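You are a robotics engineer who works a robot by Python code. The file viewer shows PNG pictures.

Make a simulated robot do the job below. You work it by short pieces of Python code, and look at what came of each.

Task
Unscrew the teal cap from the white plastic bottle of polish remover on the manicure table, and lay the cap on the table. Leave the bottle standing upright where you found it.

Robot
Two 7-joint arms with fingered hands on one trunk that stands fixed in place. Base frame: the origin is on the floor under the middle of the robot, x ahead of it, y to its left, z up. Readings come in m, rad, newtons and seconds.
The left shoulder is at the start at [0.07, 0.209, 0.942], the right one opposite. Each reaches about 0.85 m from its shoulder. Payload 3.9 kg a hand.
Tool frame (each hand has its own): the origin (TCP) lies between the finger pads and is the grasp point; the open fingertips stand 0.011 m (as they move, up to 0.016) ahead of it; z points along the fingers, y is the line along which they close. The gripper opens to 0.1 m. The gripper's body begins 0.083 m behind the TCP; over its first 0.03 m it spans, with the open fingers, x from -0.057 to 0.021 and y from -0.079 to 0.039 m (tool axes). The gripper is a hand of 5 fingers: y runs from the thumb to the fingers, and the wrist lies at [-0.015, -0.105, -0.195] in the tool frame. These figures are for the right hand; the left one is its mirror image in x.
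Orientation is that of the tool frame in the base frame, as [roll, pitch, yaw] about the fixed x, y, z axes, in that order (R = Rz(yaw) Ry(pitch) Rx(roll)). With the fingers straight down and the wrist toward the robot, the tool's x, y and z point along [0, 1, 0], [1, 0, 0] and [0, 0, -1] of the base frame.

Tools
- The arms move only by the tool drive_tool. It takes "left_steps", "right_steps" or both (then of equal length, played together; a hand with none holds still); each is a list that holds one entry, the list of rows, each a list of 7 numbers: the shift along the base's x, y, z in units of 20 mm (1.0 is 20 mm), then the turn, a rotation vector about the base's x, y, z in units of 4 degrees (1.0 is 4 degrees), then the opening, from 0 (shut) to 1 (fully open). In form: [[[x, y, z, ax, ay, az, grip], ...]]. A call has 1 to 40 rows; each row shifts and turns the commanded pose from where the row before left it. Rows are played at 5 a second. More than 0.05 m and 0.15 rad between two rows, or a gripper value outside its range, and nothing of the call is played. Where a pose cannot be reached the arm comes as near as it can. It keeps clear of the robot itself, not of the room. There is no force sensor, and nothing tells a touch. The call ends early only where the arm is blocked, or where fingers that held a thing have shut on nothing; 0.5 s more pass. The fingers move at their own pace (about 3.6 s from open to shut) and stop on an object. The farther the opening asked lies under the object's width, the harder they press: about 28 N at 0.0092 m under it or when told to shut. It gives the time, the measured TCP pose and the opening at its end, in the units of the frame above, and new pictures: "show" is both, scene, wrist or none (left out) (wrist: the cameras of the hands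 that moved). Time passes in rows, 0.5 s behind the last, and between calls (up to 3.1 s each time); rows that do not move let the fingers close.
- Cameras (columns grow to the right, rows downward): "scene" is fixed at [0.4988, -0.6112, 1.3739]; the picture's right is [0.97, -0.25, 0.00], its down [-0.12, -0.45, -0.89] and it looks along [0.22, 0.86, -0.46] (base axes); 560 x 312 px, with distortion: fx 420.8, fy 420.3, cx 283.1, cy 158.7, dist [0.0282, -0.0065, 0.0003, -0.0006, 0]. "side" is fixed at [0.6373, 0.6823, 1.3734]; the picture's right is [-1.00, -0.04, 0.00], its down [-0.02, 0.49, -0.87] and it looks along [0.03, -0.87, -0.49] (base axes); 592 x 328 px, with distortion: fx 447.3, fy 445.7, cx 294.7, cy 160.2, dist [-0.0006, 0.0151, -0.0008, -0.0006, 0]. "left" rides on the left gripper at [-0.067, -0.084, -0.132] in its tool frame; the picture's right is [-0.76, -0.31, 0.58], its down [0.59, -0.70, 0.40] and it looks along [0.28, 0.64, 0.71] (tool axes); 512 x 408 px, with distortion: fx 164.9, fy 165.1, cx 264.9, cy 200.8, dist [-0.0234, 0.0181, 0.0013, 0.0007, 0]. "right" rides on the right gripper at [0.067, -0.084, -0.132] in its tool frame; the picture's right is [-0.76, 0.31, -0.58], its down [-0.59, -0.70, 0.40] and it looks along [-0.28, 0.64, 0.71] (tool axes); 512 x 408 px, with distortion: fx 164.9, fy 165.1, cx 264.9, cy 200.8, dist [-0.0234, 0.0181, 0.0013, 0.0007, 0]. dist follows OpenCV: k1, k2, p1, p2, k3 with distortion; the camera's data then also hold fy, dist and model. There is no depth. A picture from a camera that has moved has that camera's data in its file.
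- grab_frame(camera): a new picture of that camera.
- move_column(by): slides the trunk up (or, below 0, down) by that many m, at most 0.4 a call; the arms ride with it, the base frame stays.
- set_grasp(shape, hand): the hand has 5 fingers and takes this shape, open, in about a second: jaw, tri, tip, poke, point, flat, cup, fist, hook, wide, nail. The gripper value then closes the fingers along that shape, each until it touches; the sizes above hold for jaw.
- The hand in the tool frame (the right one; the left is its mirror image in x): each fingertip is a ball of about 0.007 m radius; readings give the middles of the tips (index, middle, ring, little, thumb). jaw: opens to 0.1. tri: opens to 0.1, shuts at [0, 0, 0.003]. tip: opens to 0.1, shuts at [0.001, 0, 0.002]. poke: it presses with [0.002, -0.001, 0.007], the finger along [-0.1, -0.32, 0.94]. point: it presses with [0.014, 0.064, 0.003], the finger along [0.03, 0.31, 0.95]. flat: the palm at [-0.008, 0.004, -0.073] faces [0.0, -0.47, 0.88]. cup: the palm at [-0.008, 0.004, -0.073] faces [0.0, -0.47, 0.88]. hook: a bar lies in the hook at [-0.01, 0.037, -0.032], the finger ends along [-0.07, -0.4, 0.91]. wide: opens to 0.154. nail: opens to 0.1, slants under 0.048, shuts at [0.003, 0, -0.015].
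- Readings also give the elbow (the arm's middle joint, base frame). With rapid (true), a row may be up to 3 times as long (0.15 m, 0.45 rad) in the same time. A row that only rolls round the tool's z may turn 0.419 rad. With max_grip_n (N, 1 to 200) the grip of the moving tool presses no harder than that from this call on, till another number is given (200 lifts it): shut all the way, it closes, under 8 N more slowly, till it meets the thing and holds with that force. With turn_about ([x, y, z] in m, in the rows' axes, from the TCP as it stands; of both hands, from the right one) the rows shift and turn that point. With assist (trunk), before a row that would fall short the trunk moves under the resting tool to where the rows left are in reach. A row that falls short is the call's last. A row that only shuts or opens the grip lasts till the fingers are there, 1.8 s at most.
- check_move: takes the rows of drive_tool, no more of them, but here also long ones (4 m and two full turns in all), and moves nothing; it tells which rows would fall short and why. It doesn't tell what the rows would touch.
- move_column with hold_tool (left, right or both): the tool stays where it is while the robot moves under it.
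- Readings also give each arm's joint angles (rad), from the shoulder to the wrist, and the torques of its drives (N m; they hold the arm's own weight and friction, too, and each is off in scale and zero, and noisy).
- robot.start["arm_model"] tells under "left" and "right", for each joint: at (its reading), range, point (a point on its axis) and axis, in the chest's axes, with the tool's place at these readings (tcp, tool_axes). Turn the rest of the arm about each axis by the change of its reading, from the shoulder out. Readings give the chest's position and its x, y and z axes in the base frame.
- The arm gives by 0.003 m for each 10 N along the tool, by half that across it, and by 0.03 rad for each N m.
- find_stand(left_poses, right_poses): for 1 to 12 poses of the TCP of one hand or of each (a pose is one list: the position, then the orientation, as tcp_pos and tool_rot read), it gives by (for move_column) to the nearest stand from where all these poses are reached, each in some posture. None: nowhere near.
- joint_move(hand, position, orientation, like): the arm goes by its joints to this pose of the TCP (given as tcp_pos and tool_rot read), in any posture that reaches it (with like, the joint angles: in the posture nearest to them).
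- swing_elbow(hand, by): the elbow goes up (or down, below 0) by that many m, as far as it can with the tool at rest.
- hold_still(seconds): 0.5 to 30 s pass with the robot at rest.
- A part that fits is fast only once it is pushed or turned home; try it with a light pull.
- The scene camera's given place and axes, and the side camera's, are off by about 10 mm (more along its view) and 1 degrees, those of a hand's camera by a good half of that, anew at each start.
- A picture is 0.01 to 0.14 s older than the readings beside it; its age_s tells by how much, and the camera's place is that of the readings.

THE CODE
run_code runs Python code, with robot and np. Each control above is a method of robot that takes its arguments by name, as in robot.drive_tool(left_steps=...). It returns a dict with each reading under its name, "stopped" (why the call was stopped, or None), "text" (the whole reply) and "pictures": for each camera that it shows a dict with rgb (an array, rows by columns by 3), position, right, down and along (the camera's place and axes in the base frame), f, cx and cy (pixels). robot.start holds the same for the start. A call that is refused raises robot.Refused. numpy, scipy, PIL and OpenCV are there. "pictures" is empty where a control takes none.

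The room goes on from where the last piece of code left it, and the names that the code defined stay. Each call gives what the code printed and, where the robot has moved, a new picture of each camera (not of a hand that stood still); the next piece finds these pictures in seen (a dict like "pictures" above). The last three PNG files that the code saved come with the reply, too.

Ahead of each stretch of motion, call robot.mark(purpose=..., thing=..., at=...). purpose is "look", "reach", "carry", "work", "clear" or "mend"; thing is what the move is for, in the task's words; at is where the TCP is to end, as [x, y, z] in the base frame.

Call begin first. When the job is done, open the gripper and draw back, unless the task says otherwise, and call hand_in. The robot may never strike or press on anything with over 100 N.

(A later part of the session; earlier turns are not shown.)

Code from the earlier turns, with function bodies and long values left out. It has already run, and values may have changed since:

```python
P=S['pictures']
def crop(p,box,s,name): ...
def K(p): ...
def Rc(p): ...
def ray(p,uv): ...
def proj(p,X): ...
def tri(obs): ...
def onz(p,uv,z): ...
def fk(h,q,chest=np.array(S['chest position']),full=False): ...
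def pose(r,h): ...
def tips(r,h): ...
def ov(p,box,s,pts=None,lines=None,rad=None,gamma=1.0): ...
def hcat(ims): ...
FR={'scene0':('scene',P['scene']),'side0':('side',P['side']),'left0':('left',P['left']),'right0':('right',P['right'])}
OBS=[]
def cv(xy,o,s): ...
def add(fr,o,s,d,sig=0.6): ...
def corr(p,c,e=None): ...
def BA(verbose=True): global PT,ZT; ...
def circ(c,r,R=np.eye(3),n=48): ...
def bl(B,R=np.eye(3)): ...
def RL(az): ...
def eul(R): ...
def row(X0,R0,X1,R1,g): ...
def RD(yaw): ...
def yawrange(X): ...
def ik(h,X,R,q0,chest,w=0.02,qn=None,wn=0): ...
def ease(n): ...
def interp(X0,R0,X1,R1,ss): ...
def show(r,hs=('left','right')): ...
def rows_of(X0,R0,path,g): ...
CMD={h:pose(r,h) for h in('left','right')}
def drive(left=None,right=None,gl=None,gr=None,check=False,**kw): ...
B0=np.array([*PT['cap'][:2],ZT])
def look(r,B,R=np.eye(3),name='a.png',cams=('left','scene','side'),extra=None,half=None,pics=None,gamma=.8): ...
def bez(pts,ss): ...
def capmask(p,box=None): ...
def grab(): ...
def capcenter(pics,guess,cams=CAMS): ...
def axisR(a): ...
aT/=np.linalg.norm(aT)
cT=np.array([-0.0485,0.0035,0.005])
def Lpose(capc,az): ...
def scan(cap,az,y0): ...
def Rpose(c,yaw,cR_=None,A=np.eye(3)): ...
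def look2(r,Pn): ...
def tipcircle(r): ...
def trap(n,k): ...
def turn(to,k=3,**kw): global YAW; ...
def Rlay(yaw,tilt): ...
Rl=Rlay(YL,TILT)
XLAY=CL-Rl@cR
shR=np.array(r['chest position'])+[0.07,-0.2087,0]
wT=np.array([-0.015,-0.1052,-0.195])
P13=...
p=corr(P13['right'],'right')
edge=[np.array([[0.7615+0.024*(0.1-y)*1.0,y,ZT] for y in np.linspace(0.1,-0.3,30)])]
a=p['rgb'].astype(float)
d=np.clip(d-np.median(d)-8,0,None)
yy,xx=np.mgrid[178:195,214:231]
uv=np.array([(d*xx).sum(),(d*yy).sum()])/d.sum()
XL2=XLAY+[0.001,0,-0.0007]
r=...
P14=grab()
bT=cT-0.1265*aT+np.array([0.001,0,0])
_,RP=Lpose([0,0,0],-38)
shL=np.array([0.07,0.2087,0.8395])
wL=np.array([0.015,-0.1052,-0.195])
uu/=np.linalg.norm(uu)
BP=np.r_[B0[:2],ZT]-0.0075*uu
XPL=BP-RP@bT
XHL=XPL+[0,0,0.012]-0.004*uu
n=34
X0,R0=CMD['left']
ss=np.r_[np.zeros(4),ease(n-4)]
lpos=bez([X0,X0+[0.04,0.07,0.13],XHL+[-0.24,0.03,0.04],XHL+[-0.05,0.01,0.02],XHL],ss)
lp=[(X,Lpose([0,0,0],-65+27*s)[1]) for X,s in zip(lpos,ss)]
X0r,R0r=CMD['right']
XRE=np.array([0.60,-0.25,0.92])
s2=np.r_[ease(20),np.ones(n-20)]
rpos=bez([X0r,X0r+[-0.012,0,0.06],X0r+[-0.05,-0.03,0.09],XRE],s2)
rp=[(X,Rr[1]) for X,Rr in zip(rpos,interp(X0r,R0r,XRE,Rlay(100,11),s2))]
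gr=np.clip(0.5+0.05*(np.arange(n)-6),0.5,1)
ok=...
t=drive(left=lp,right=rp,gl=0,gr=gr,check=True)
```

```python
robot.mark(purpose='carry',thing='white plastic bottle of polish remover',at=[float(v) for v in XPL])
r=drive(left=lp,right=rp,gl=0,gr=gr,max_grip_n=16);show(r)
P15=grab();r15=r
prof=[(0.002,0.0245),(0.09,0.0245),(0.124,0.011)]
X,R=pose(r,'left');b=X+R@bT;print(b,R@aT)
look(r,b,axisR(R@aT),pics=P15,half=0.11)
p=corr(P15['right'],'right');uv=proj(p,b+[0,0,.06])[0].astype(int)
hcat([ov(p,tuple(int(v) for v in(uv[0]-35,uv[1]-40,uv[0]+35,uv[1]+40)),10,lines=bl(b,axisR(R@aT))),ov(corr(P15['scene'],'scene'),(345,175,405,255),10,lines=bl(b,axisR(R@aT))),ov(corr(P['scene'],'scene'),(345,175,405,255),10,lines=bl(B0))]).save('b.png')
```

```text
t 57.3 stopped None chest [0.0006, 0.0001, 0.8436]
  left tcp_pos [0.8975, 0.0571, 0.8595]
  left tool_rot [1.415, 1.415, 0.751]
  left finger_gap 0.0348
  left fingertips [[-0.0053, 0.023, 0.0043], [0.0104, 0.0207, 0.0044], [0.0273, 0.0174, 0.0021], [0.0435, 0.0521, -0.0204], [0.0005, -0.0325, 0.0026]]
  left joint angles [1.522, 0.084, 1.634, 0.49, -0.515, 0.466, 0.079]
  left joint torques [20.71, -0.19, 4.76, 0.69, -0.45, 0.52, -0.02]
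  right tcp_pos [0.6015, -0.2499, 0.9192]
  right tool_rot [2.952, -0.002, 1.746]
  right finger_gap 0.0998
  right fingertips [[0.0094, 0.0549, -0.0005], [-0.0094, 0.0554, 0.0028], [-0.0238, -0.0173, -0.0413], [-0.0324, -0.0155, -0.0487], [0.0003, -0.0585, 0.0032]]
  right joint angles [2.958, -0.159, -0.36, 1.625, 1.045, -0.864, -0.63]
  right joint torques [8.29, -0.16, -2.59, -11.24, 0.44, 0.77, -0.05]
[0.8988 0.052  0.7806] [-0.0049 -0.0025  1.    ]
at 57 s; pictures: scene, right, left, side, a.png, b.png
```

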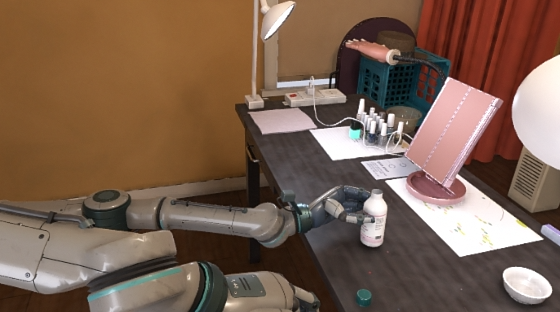

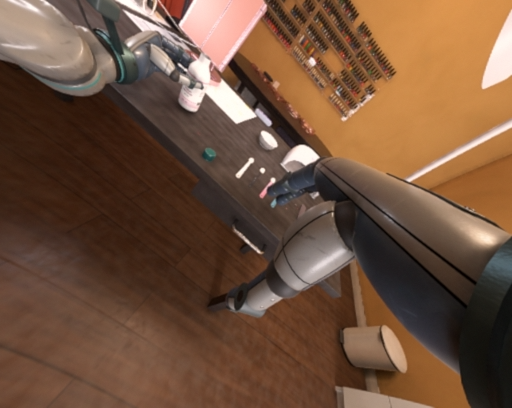

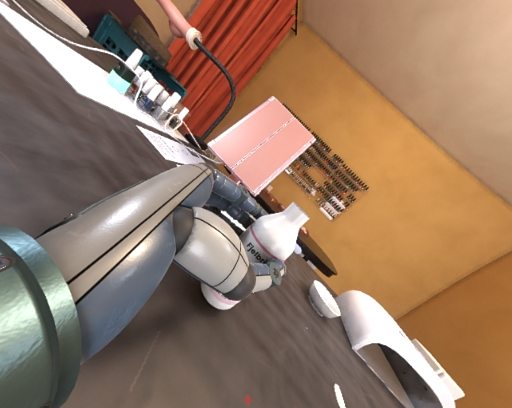

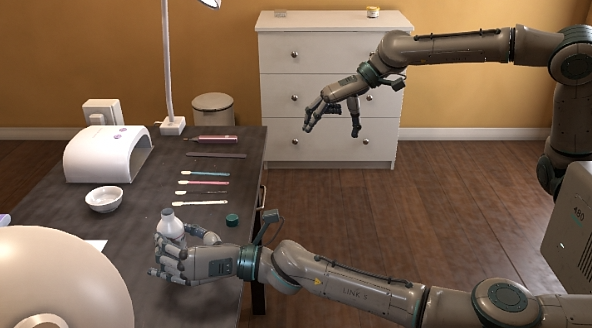

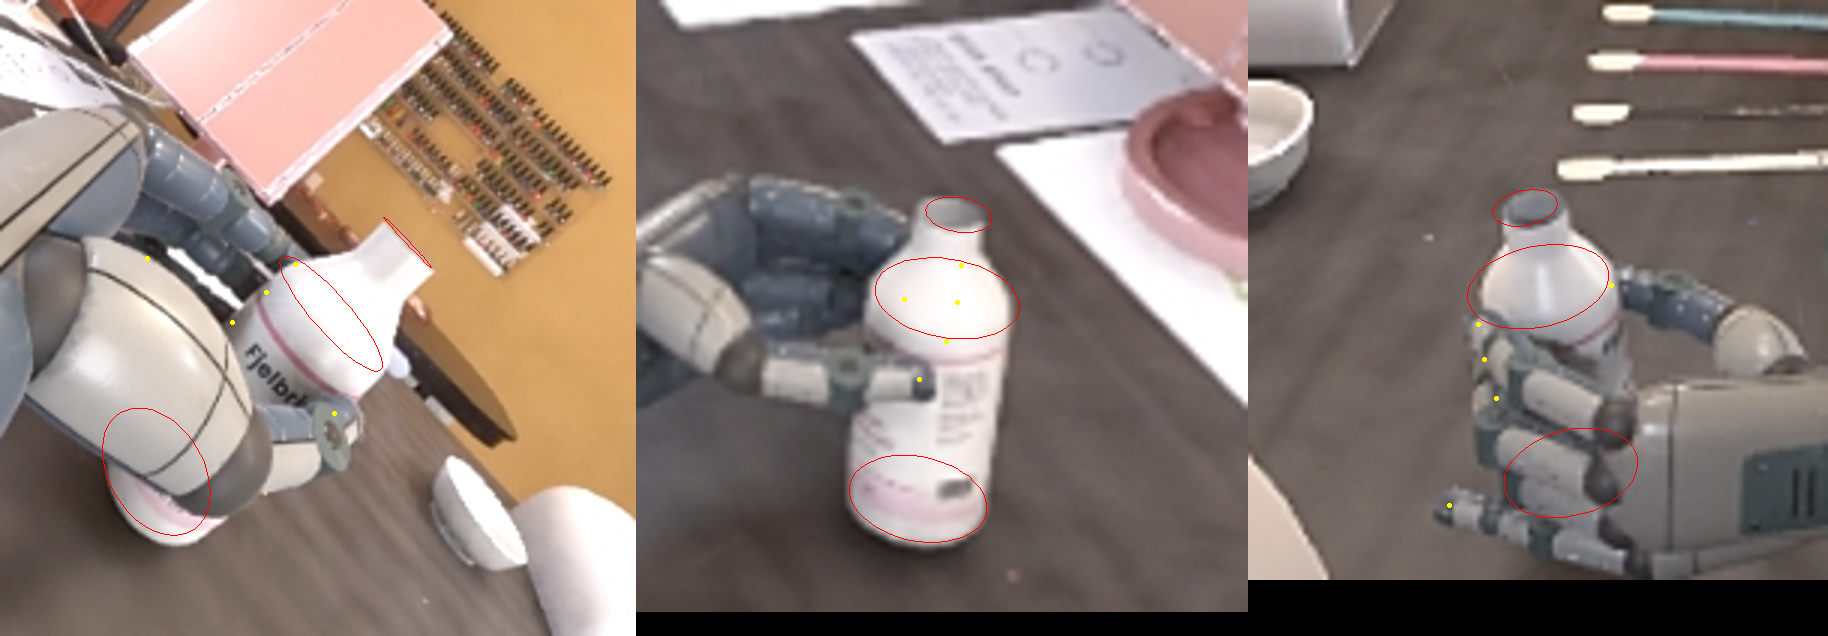

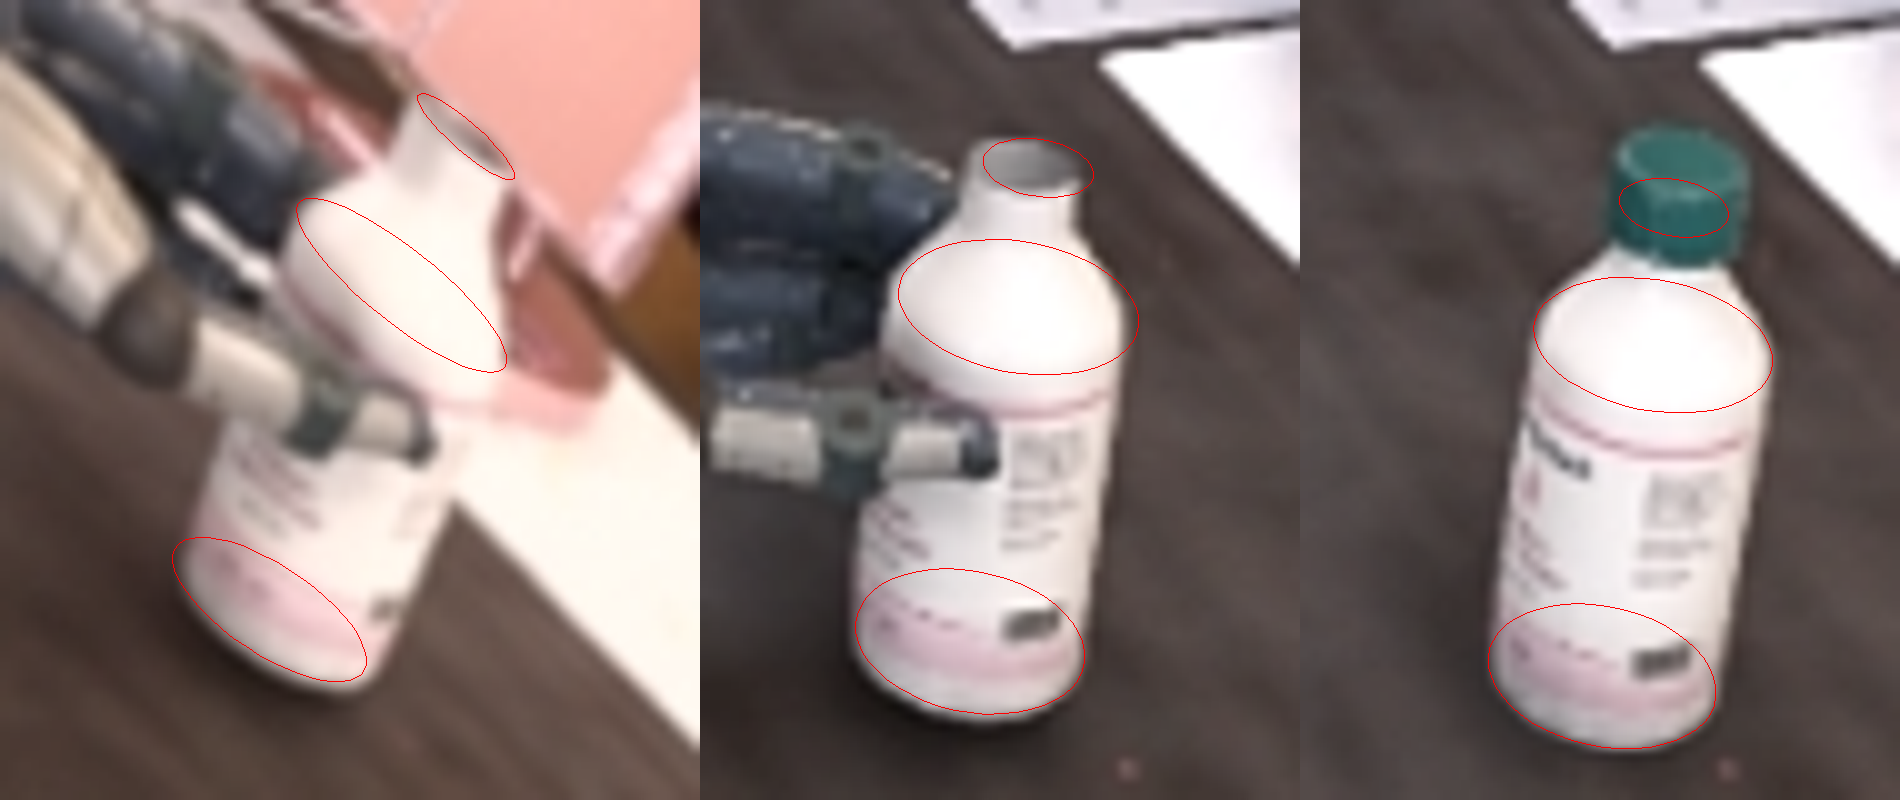

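```python
X0,R0=CMD['left']
lp=[(X,RP) for X in bez([X0,np.r_[XPL[:2],XPL[2]+0.007],XPL],ease(6))]
t=drive(left=lp,gl=0,check=True);print(t)
robot.mark(purpose='carry',thing='white plastic bottle of polish remover',at=[float(v) for v in XPL])
r=drive(left=lp,gl=0);show(r,['left'])
P16=grab();X,R=pose(r,'left');b=X+R@bT;print(b)
hcat([ov(P15['left'],(195,190,325,320),5),ov(P16['left'],(195,190,325,320),5),ov(corr(P16['scene'],'scene'),(345,180,405,260),9,lines=bl(np.r_[b[:2],ZT]))]).save('a.png')
```

```text
every row is in reach
left fingertips at the last pose, as now bent (base frame): [[0.916, 0.073, 0.856], [0.917, 0.071, 0.84], [0.914, 0.074, 0.823], [0.92, 0.115, 0.812], [0.882, 0.03, 0.843]]
t 58.7 stopped None chest [0.0005, 0.0002, 0.8436]
  left tcp_pos [0.9007, 0.0586, 0.8486]
  left tool_rot [1.413, 1.417, 0.75]
  left finger_gap 0.0357
  left fingertips [[-0.0054, 0.0241, 0.0038], [0.0104, 0.0207, 0.0044], [0.0284, 0.0176, 0.0008], [0.0435, 0.0516, -0.0189], [-0.0008, -0.0339, 0.0037]]
  left joint angles [1.508, 0.023, 1.627, 0.374, -0.606, 0.415, 0.204]
  left joint torques [19.84, -0.34, 3.59, 0.49, -0.48, 0.63, 0.04]
[0.9019 0.0534 0.7697]
at 59 s; pictures: scene, left, side, a.png
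```

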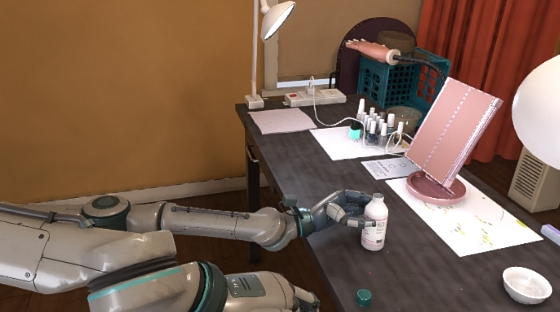

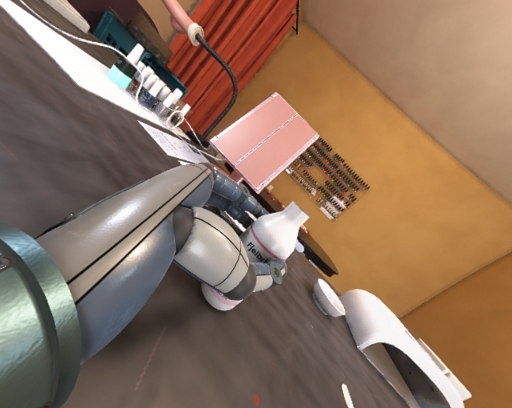

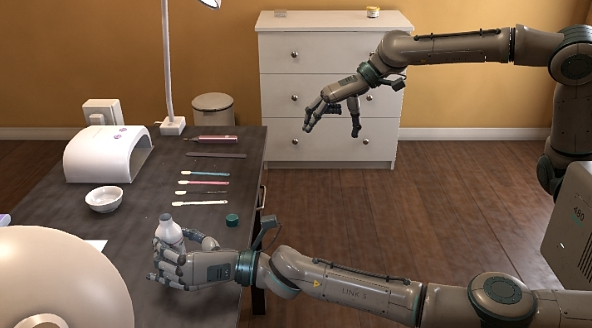

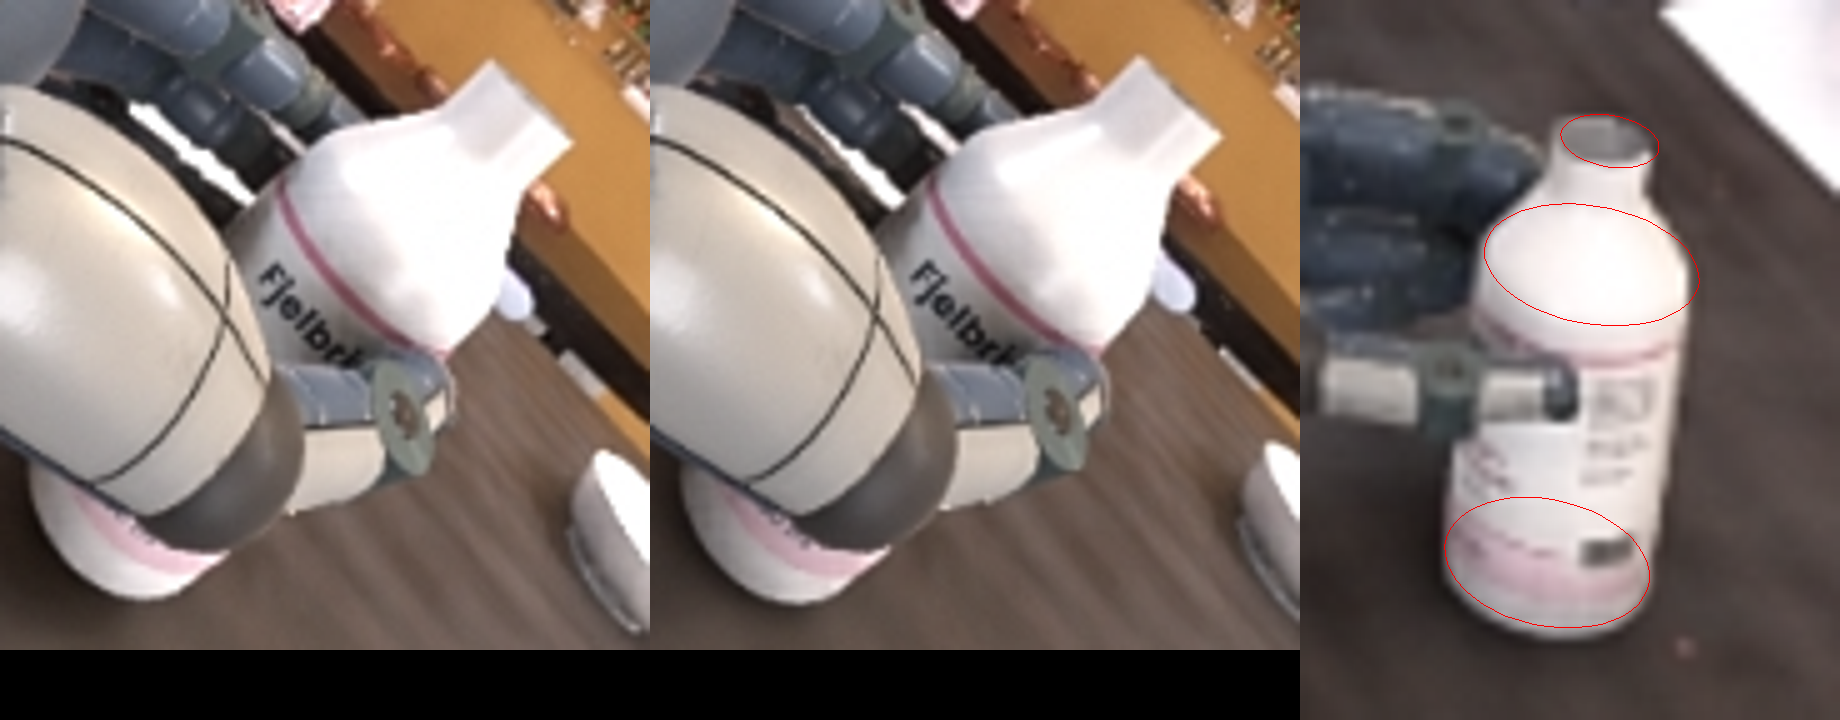

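```python
yh=RL(-38)[:,1];zh=RL(-38)[:,2]
robot.mark(purpose='clear',thing='white plastic bottle of polish remover',at=[float(v) for v in XPL-0.003*yh])
gs=[0.40,0.44,0.48,0.53,0.58,0.64,0.70,0.76]
lp=[(XPL-0.003*yh*min(1,(i+1)/4),RP) for i in range(len(gs))]
r=drive(left=lp,gl=gs);show(r,['left'])
look(r,np.r_[0.9005,0.051,ZT],half=0.1)
```

```text
t 61.8 stopped None chest [0.0004, 0.0002, 0.8436]
  left tcp_pos [0.8982, 0.0552, 0.8473]
  left tool_rot [1.406, 1.42, 0.744]
  left finger_gap 0.0716
  left fingertips [[-0.0078, 0.0452, 0.0021], [0.0124, 0.0443, 0.0041], [0.0277, 0.0461, -0.0004], [0.043, 0.0448, -0.0154], [0.0, -0.046, 0.0031]]
  left joint angles [1.508, 0.045, 1.625, 0.428, -0.578, 0.449, 0.159]
  left joint torques [19.55, -0.31, 4.14, 0.57, -0.47, 0.38, -0.02]
at 62 s; pictures: scene, left, side, a.png
```

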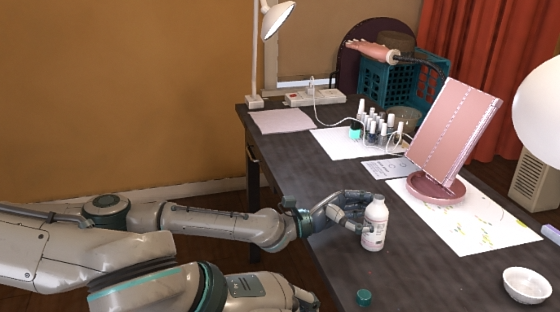

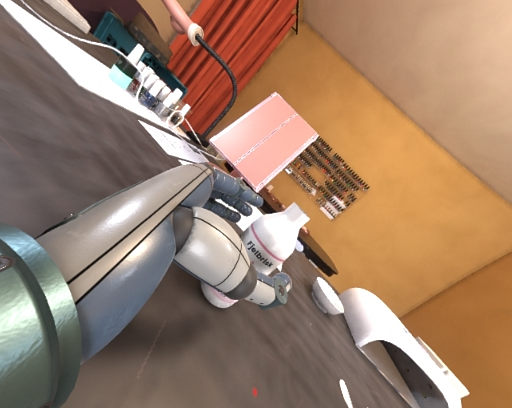

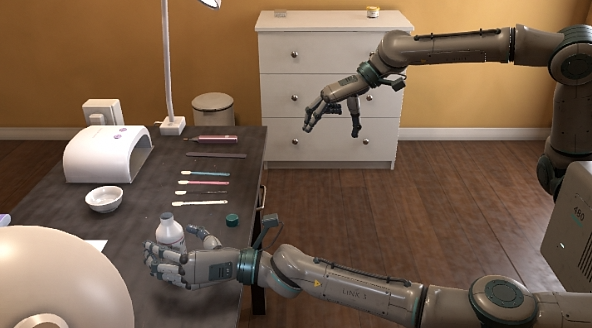

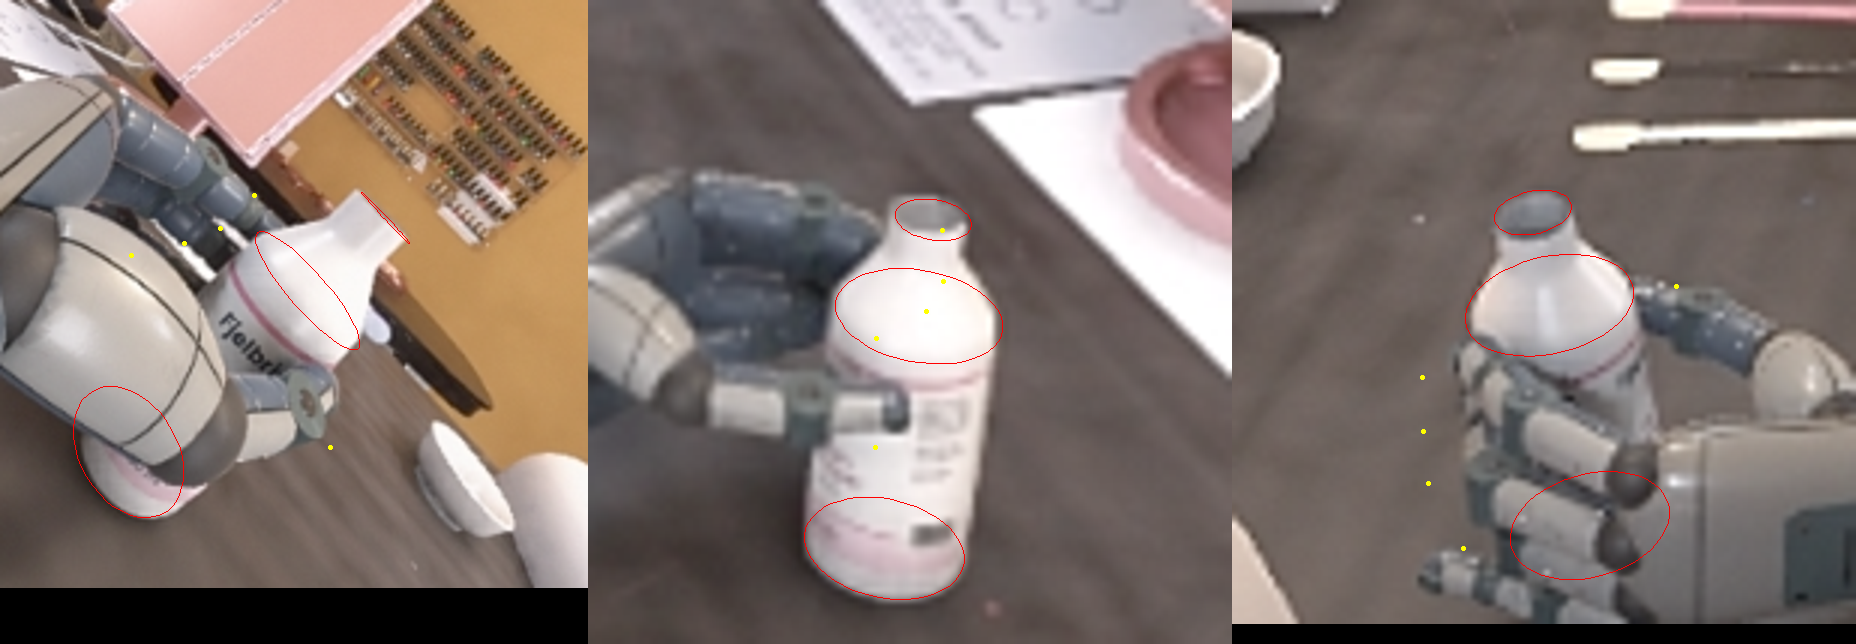

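```python
X0,R0=CMD['left'];XE=np.array([0.68,0.19,0.91])
lp=[(X,RP) for X in bez([X0,X0-0.09*zh+[0,0,0.008],XE],ease(16))]
gs=np.clip(0.82+0.05*np.arange(16),0,1)
t=drive(left=lp,gl=gs,check=True);print(t)
if t.startswith('every'):
    robot.mark(purpose='clear',thing='white plastic bottle of polish remover',at=[float(v) for v in XE])
    r=drive(left=lp,gl=gs);show(r)
PF=grab();BF=np.r_[0.9005,0.051,ZT]
look(r,BF,half=0.1,pics=PF)
hcat([ov(P['scene'],(230,0,560,312),3),ov(PF['scene'],(230,0,560,312),3)]).save('b.png')
hcat([ov(P['side'],(40,100,280,320),4),ov(PF['side'],(40,100,280,320),4)]).save('c.png')
print(capcenter(PF,np.array([0.812,-0.095,0.778]),('scene','side','right')))
```

```text
every row is in reach
left fingertips at the last pose, as now bent (base frame): [[0.709, 0.222, 0.923], [0.712, 0.223, 0.904], [0.711, 0.228, 0.888], [0.7, 0.239, 0.873], [0.655, 0.152, 0.902]]
t 65.4 stopped None chest [0.0012, 0.0001, 0.8425]
  left tcp_pos [0.6807, 0.1899, 0.9088]
  left tool_rot [1.406, 1.42, 0.744]
  left finger_gap 0.0987
  left fingertips [[-0.0059, 0.054, 0.0], [0.0112, 0.057, 0.0044], [0.0269, 0.0566, -0.0003], [0.0426, 0.0543, -0.0211], [0.0007, -0.0576, 0.0025]]
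  left joint angles [1.639, 1.14, 1.585, 1.972, -0.291, 0.946, -0.332]
  left joint torques [12.34, -0.29, 9.61, -0.08, -0.9, -0.46, 0.0]
  right tcp_pos [0.6013, -0.2498, 0.9194]
  right tool_rot [2.952, -0.002, 1.746]
  right finger_gap 0.0998
  right fingertips [[0.0094, 0.0549, -0.0005], [-0.0094, 0.0554, 0.0028], [-0.0238, -0.0173, -0.0413], [-0.0324, -0.0155, -0.0487], [0.0003, -0.0585, 0.0032]]
  right joint angles [2.96, -0.159, -0.361, 1.621, 1.045, -0.869, -0.627]
  right joint torques [8.36, -0.95, -2.75, -11.1, 0.41, 0.77, 0.0]
(array([ 0.8137, -0.0944,  0.7762]), [array([0.2, 0. ]), array([-0.1, -0.2]), array([-0.3,  0. ])])
at 65 s; pictures: scene, left, side, a.png, b.png, c.png
```

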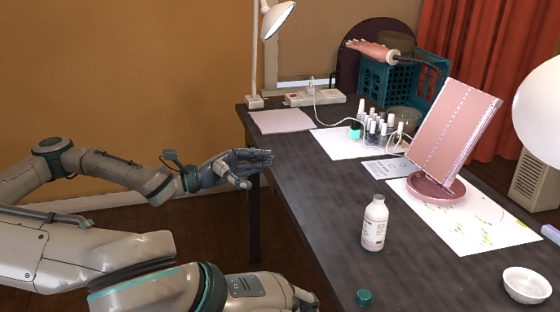

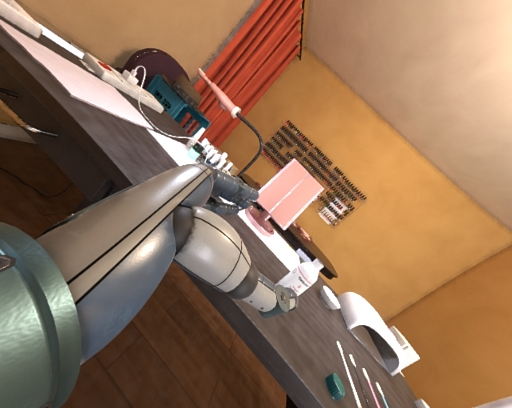

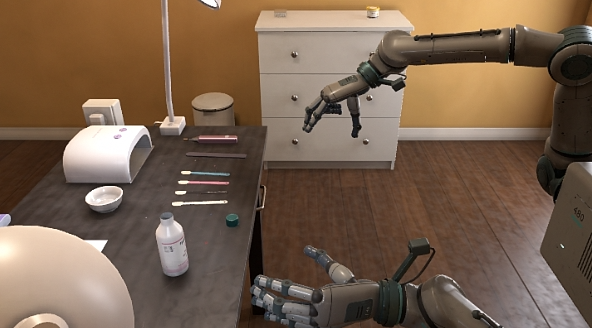

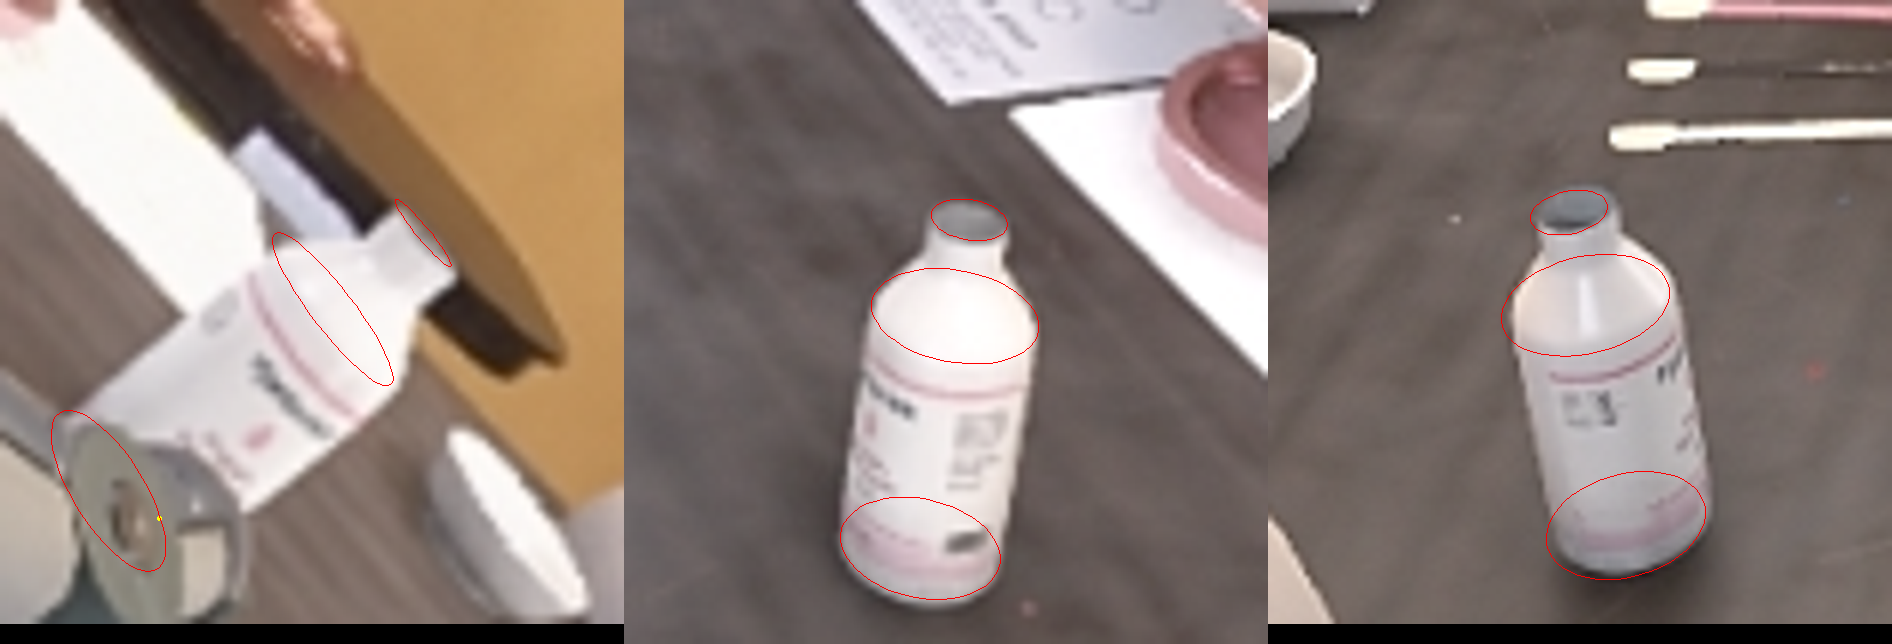

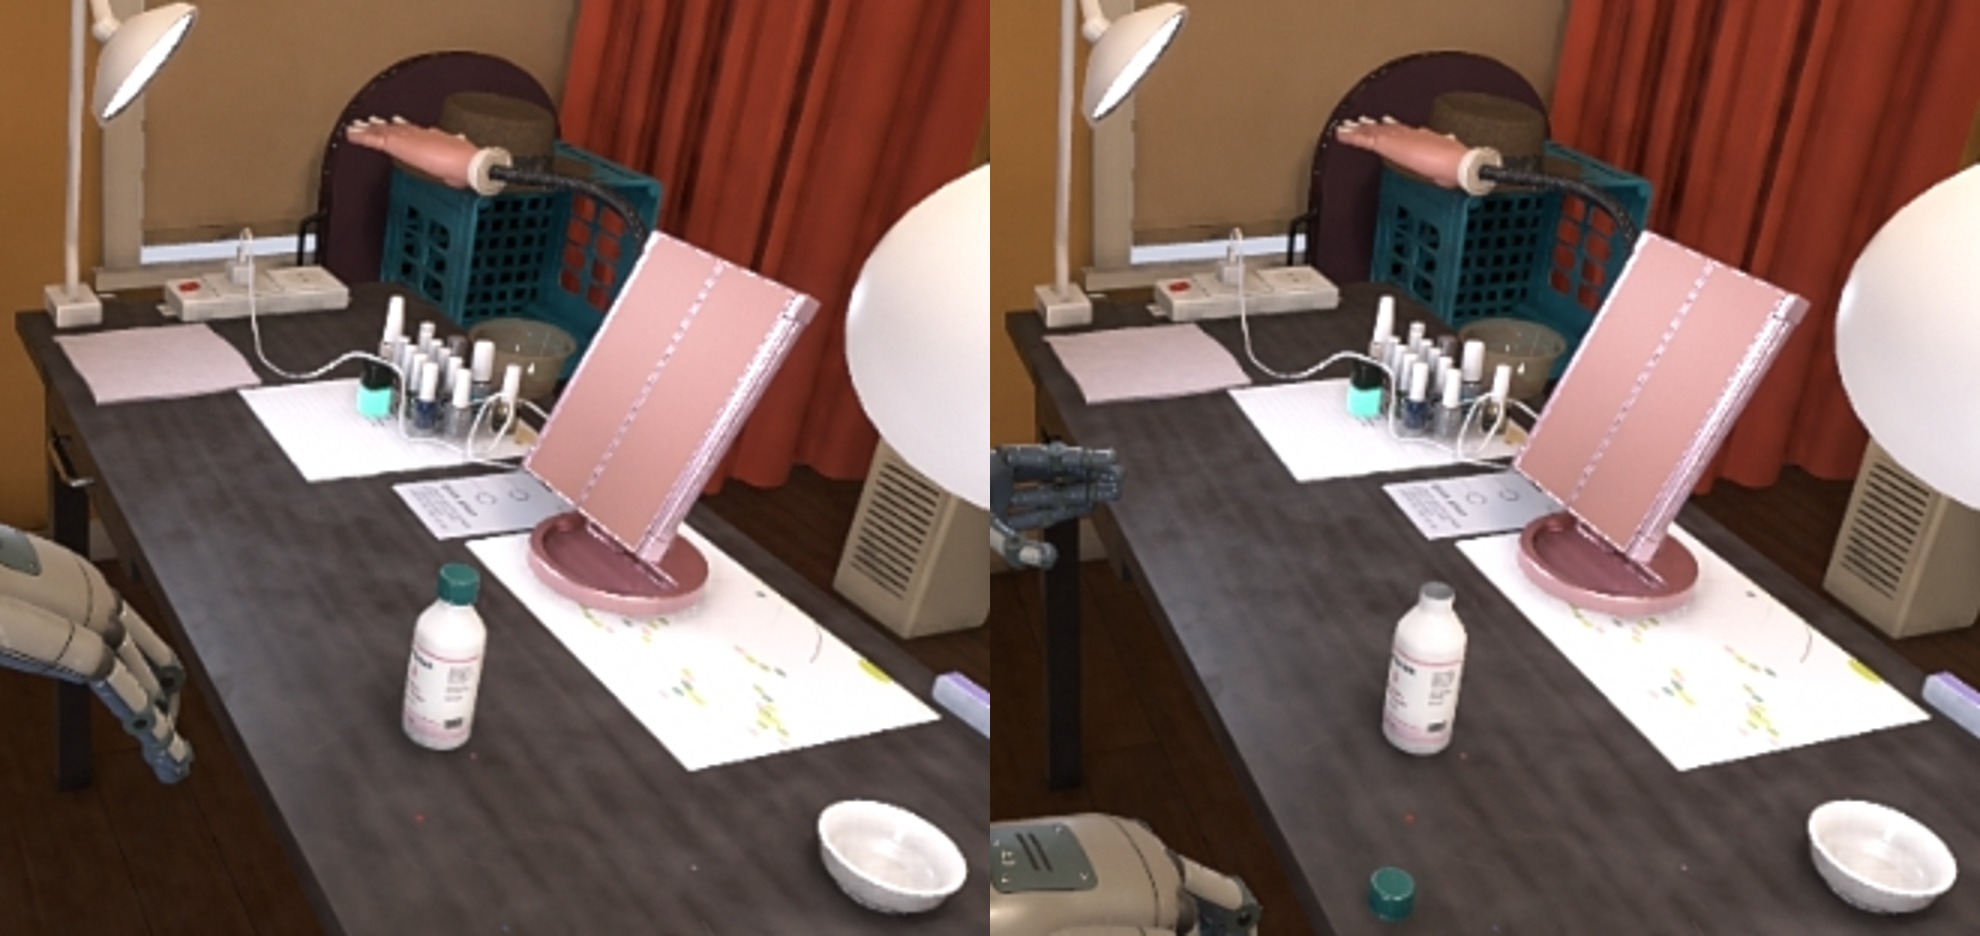

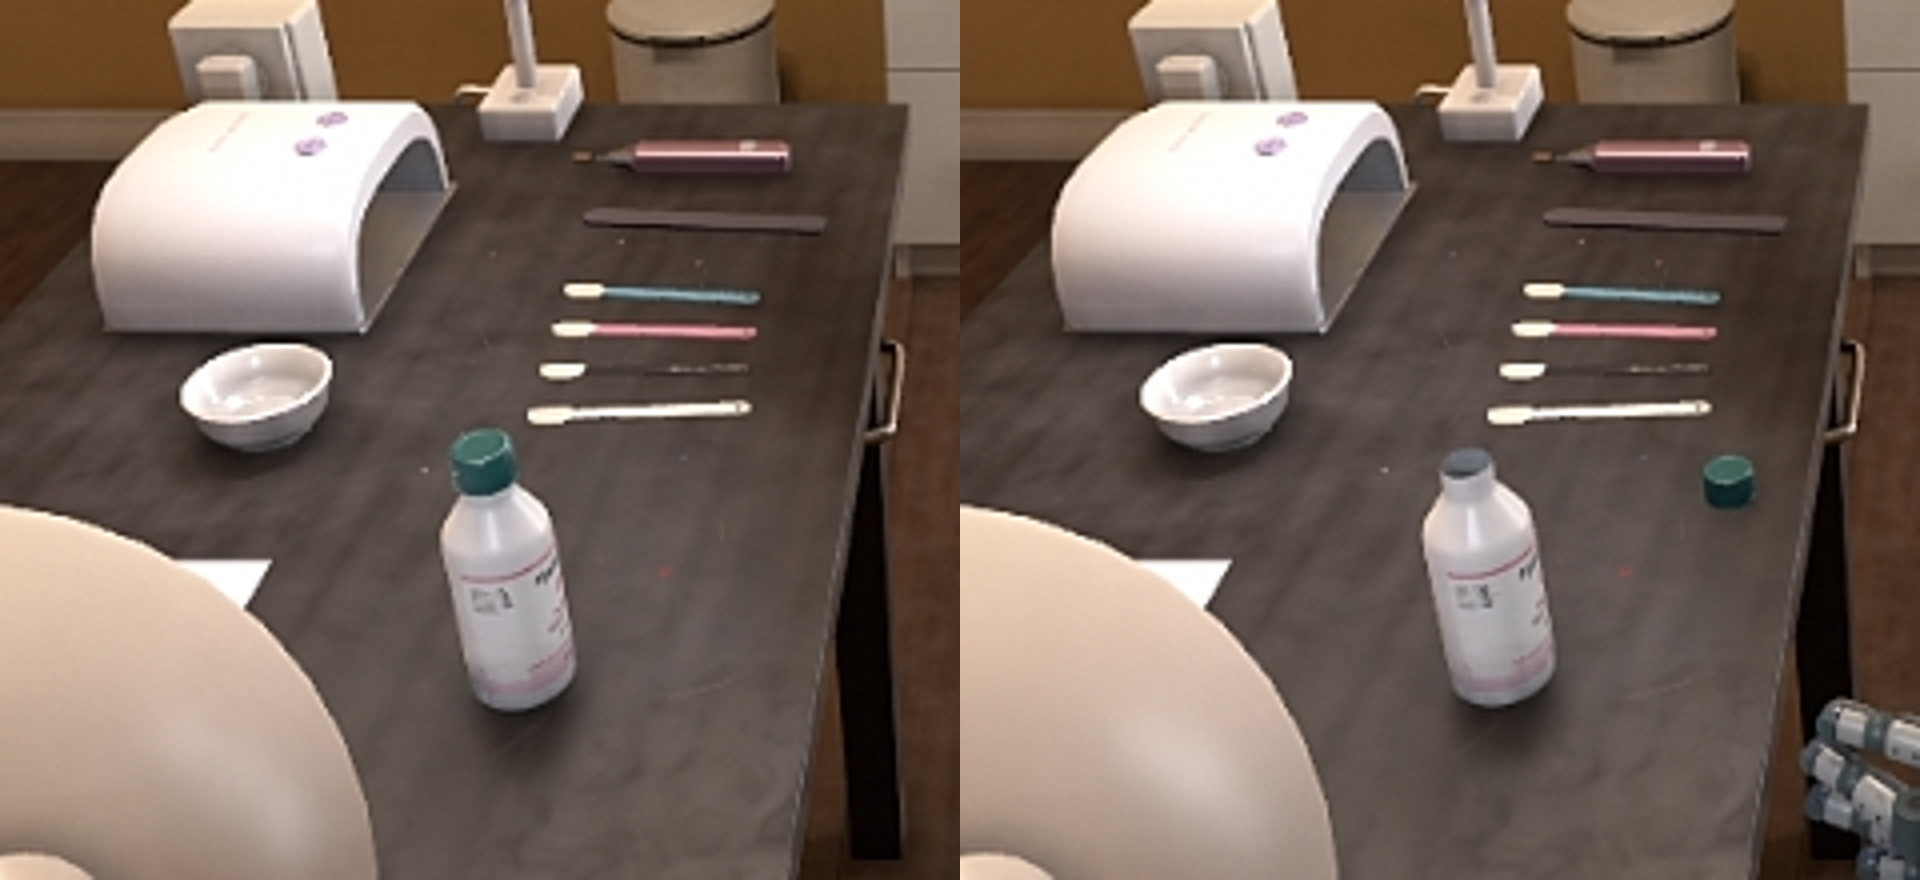

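Request:
hand_in()

```text
Handed in.
```

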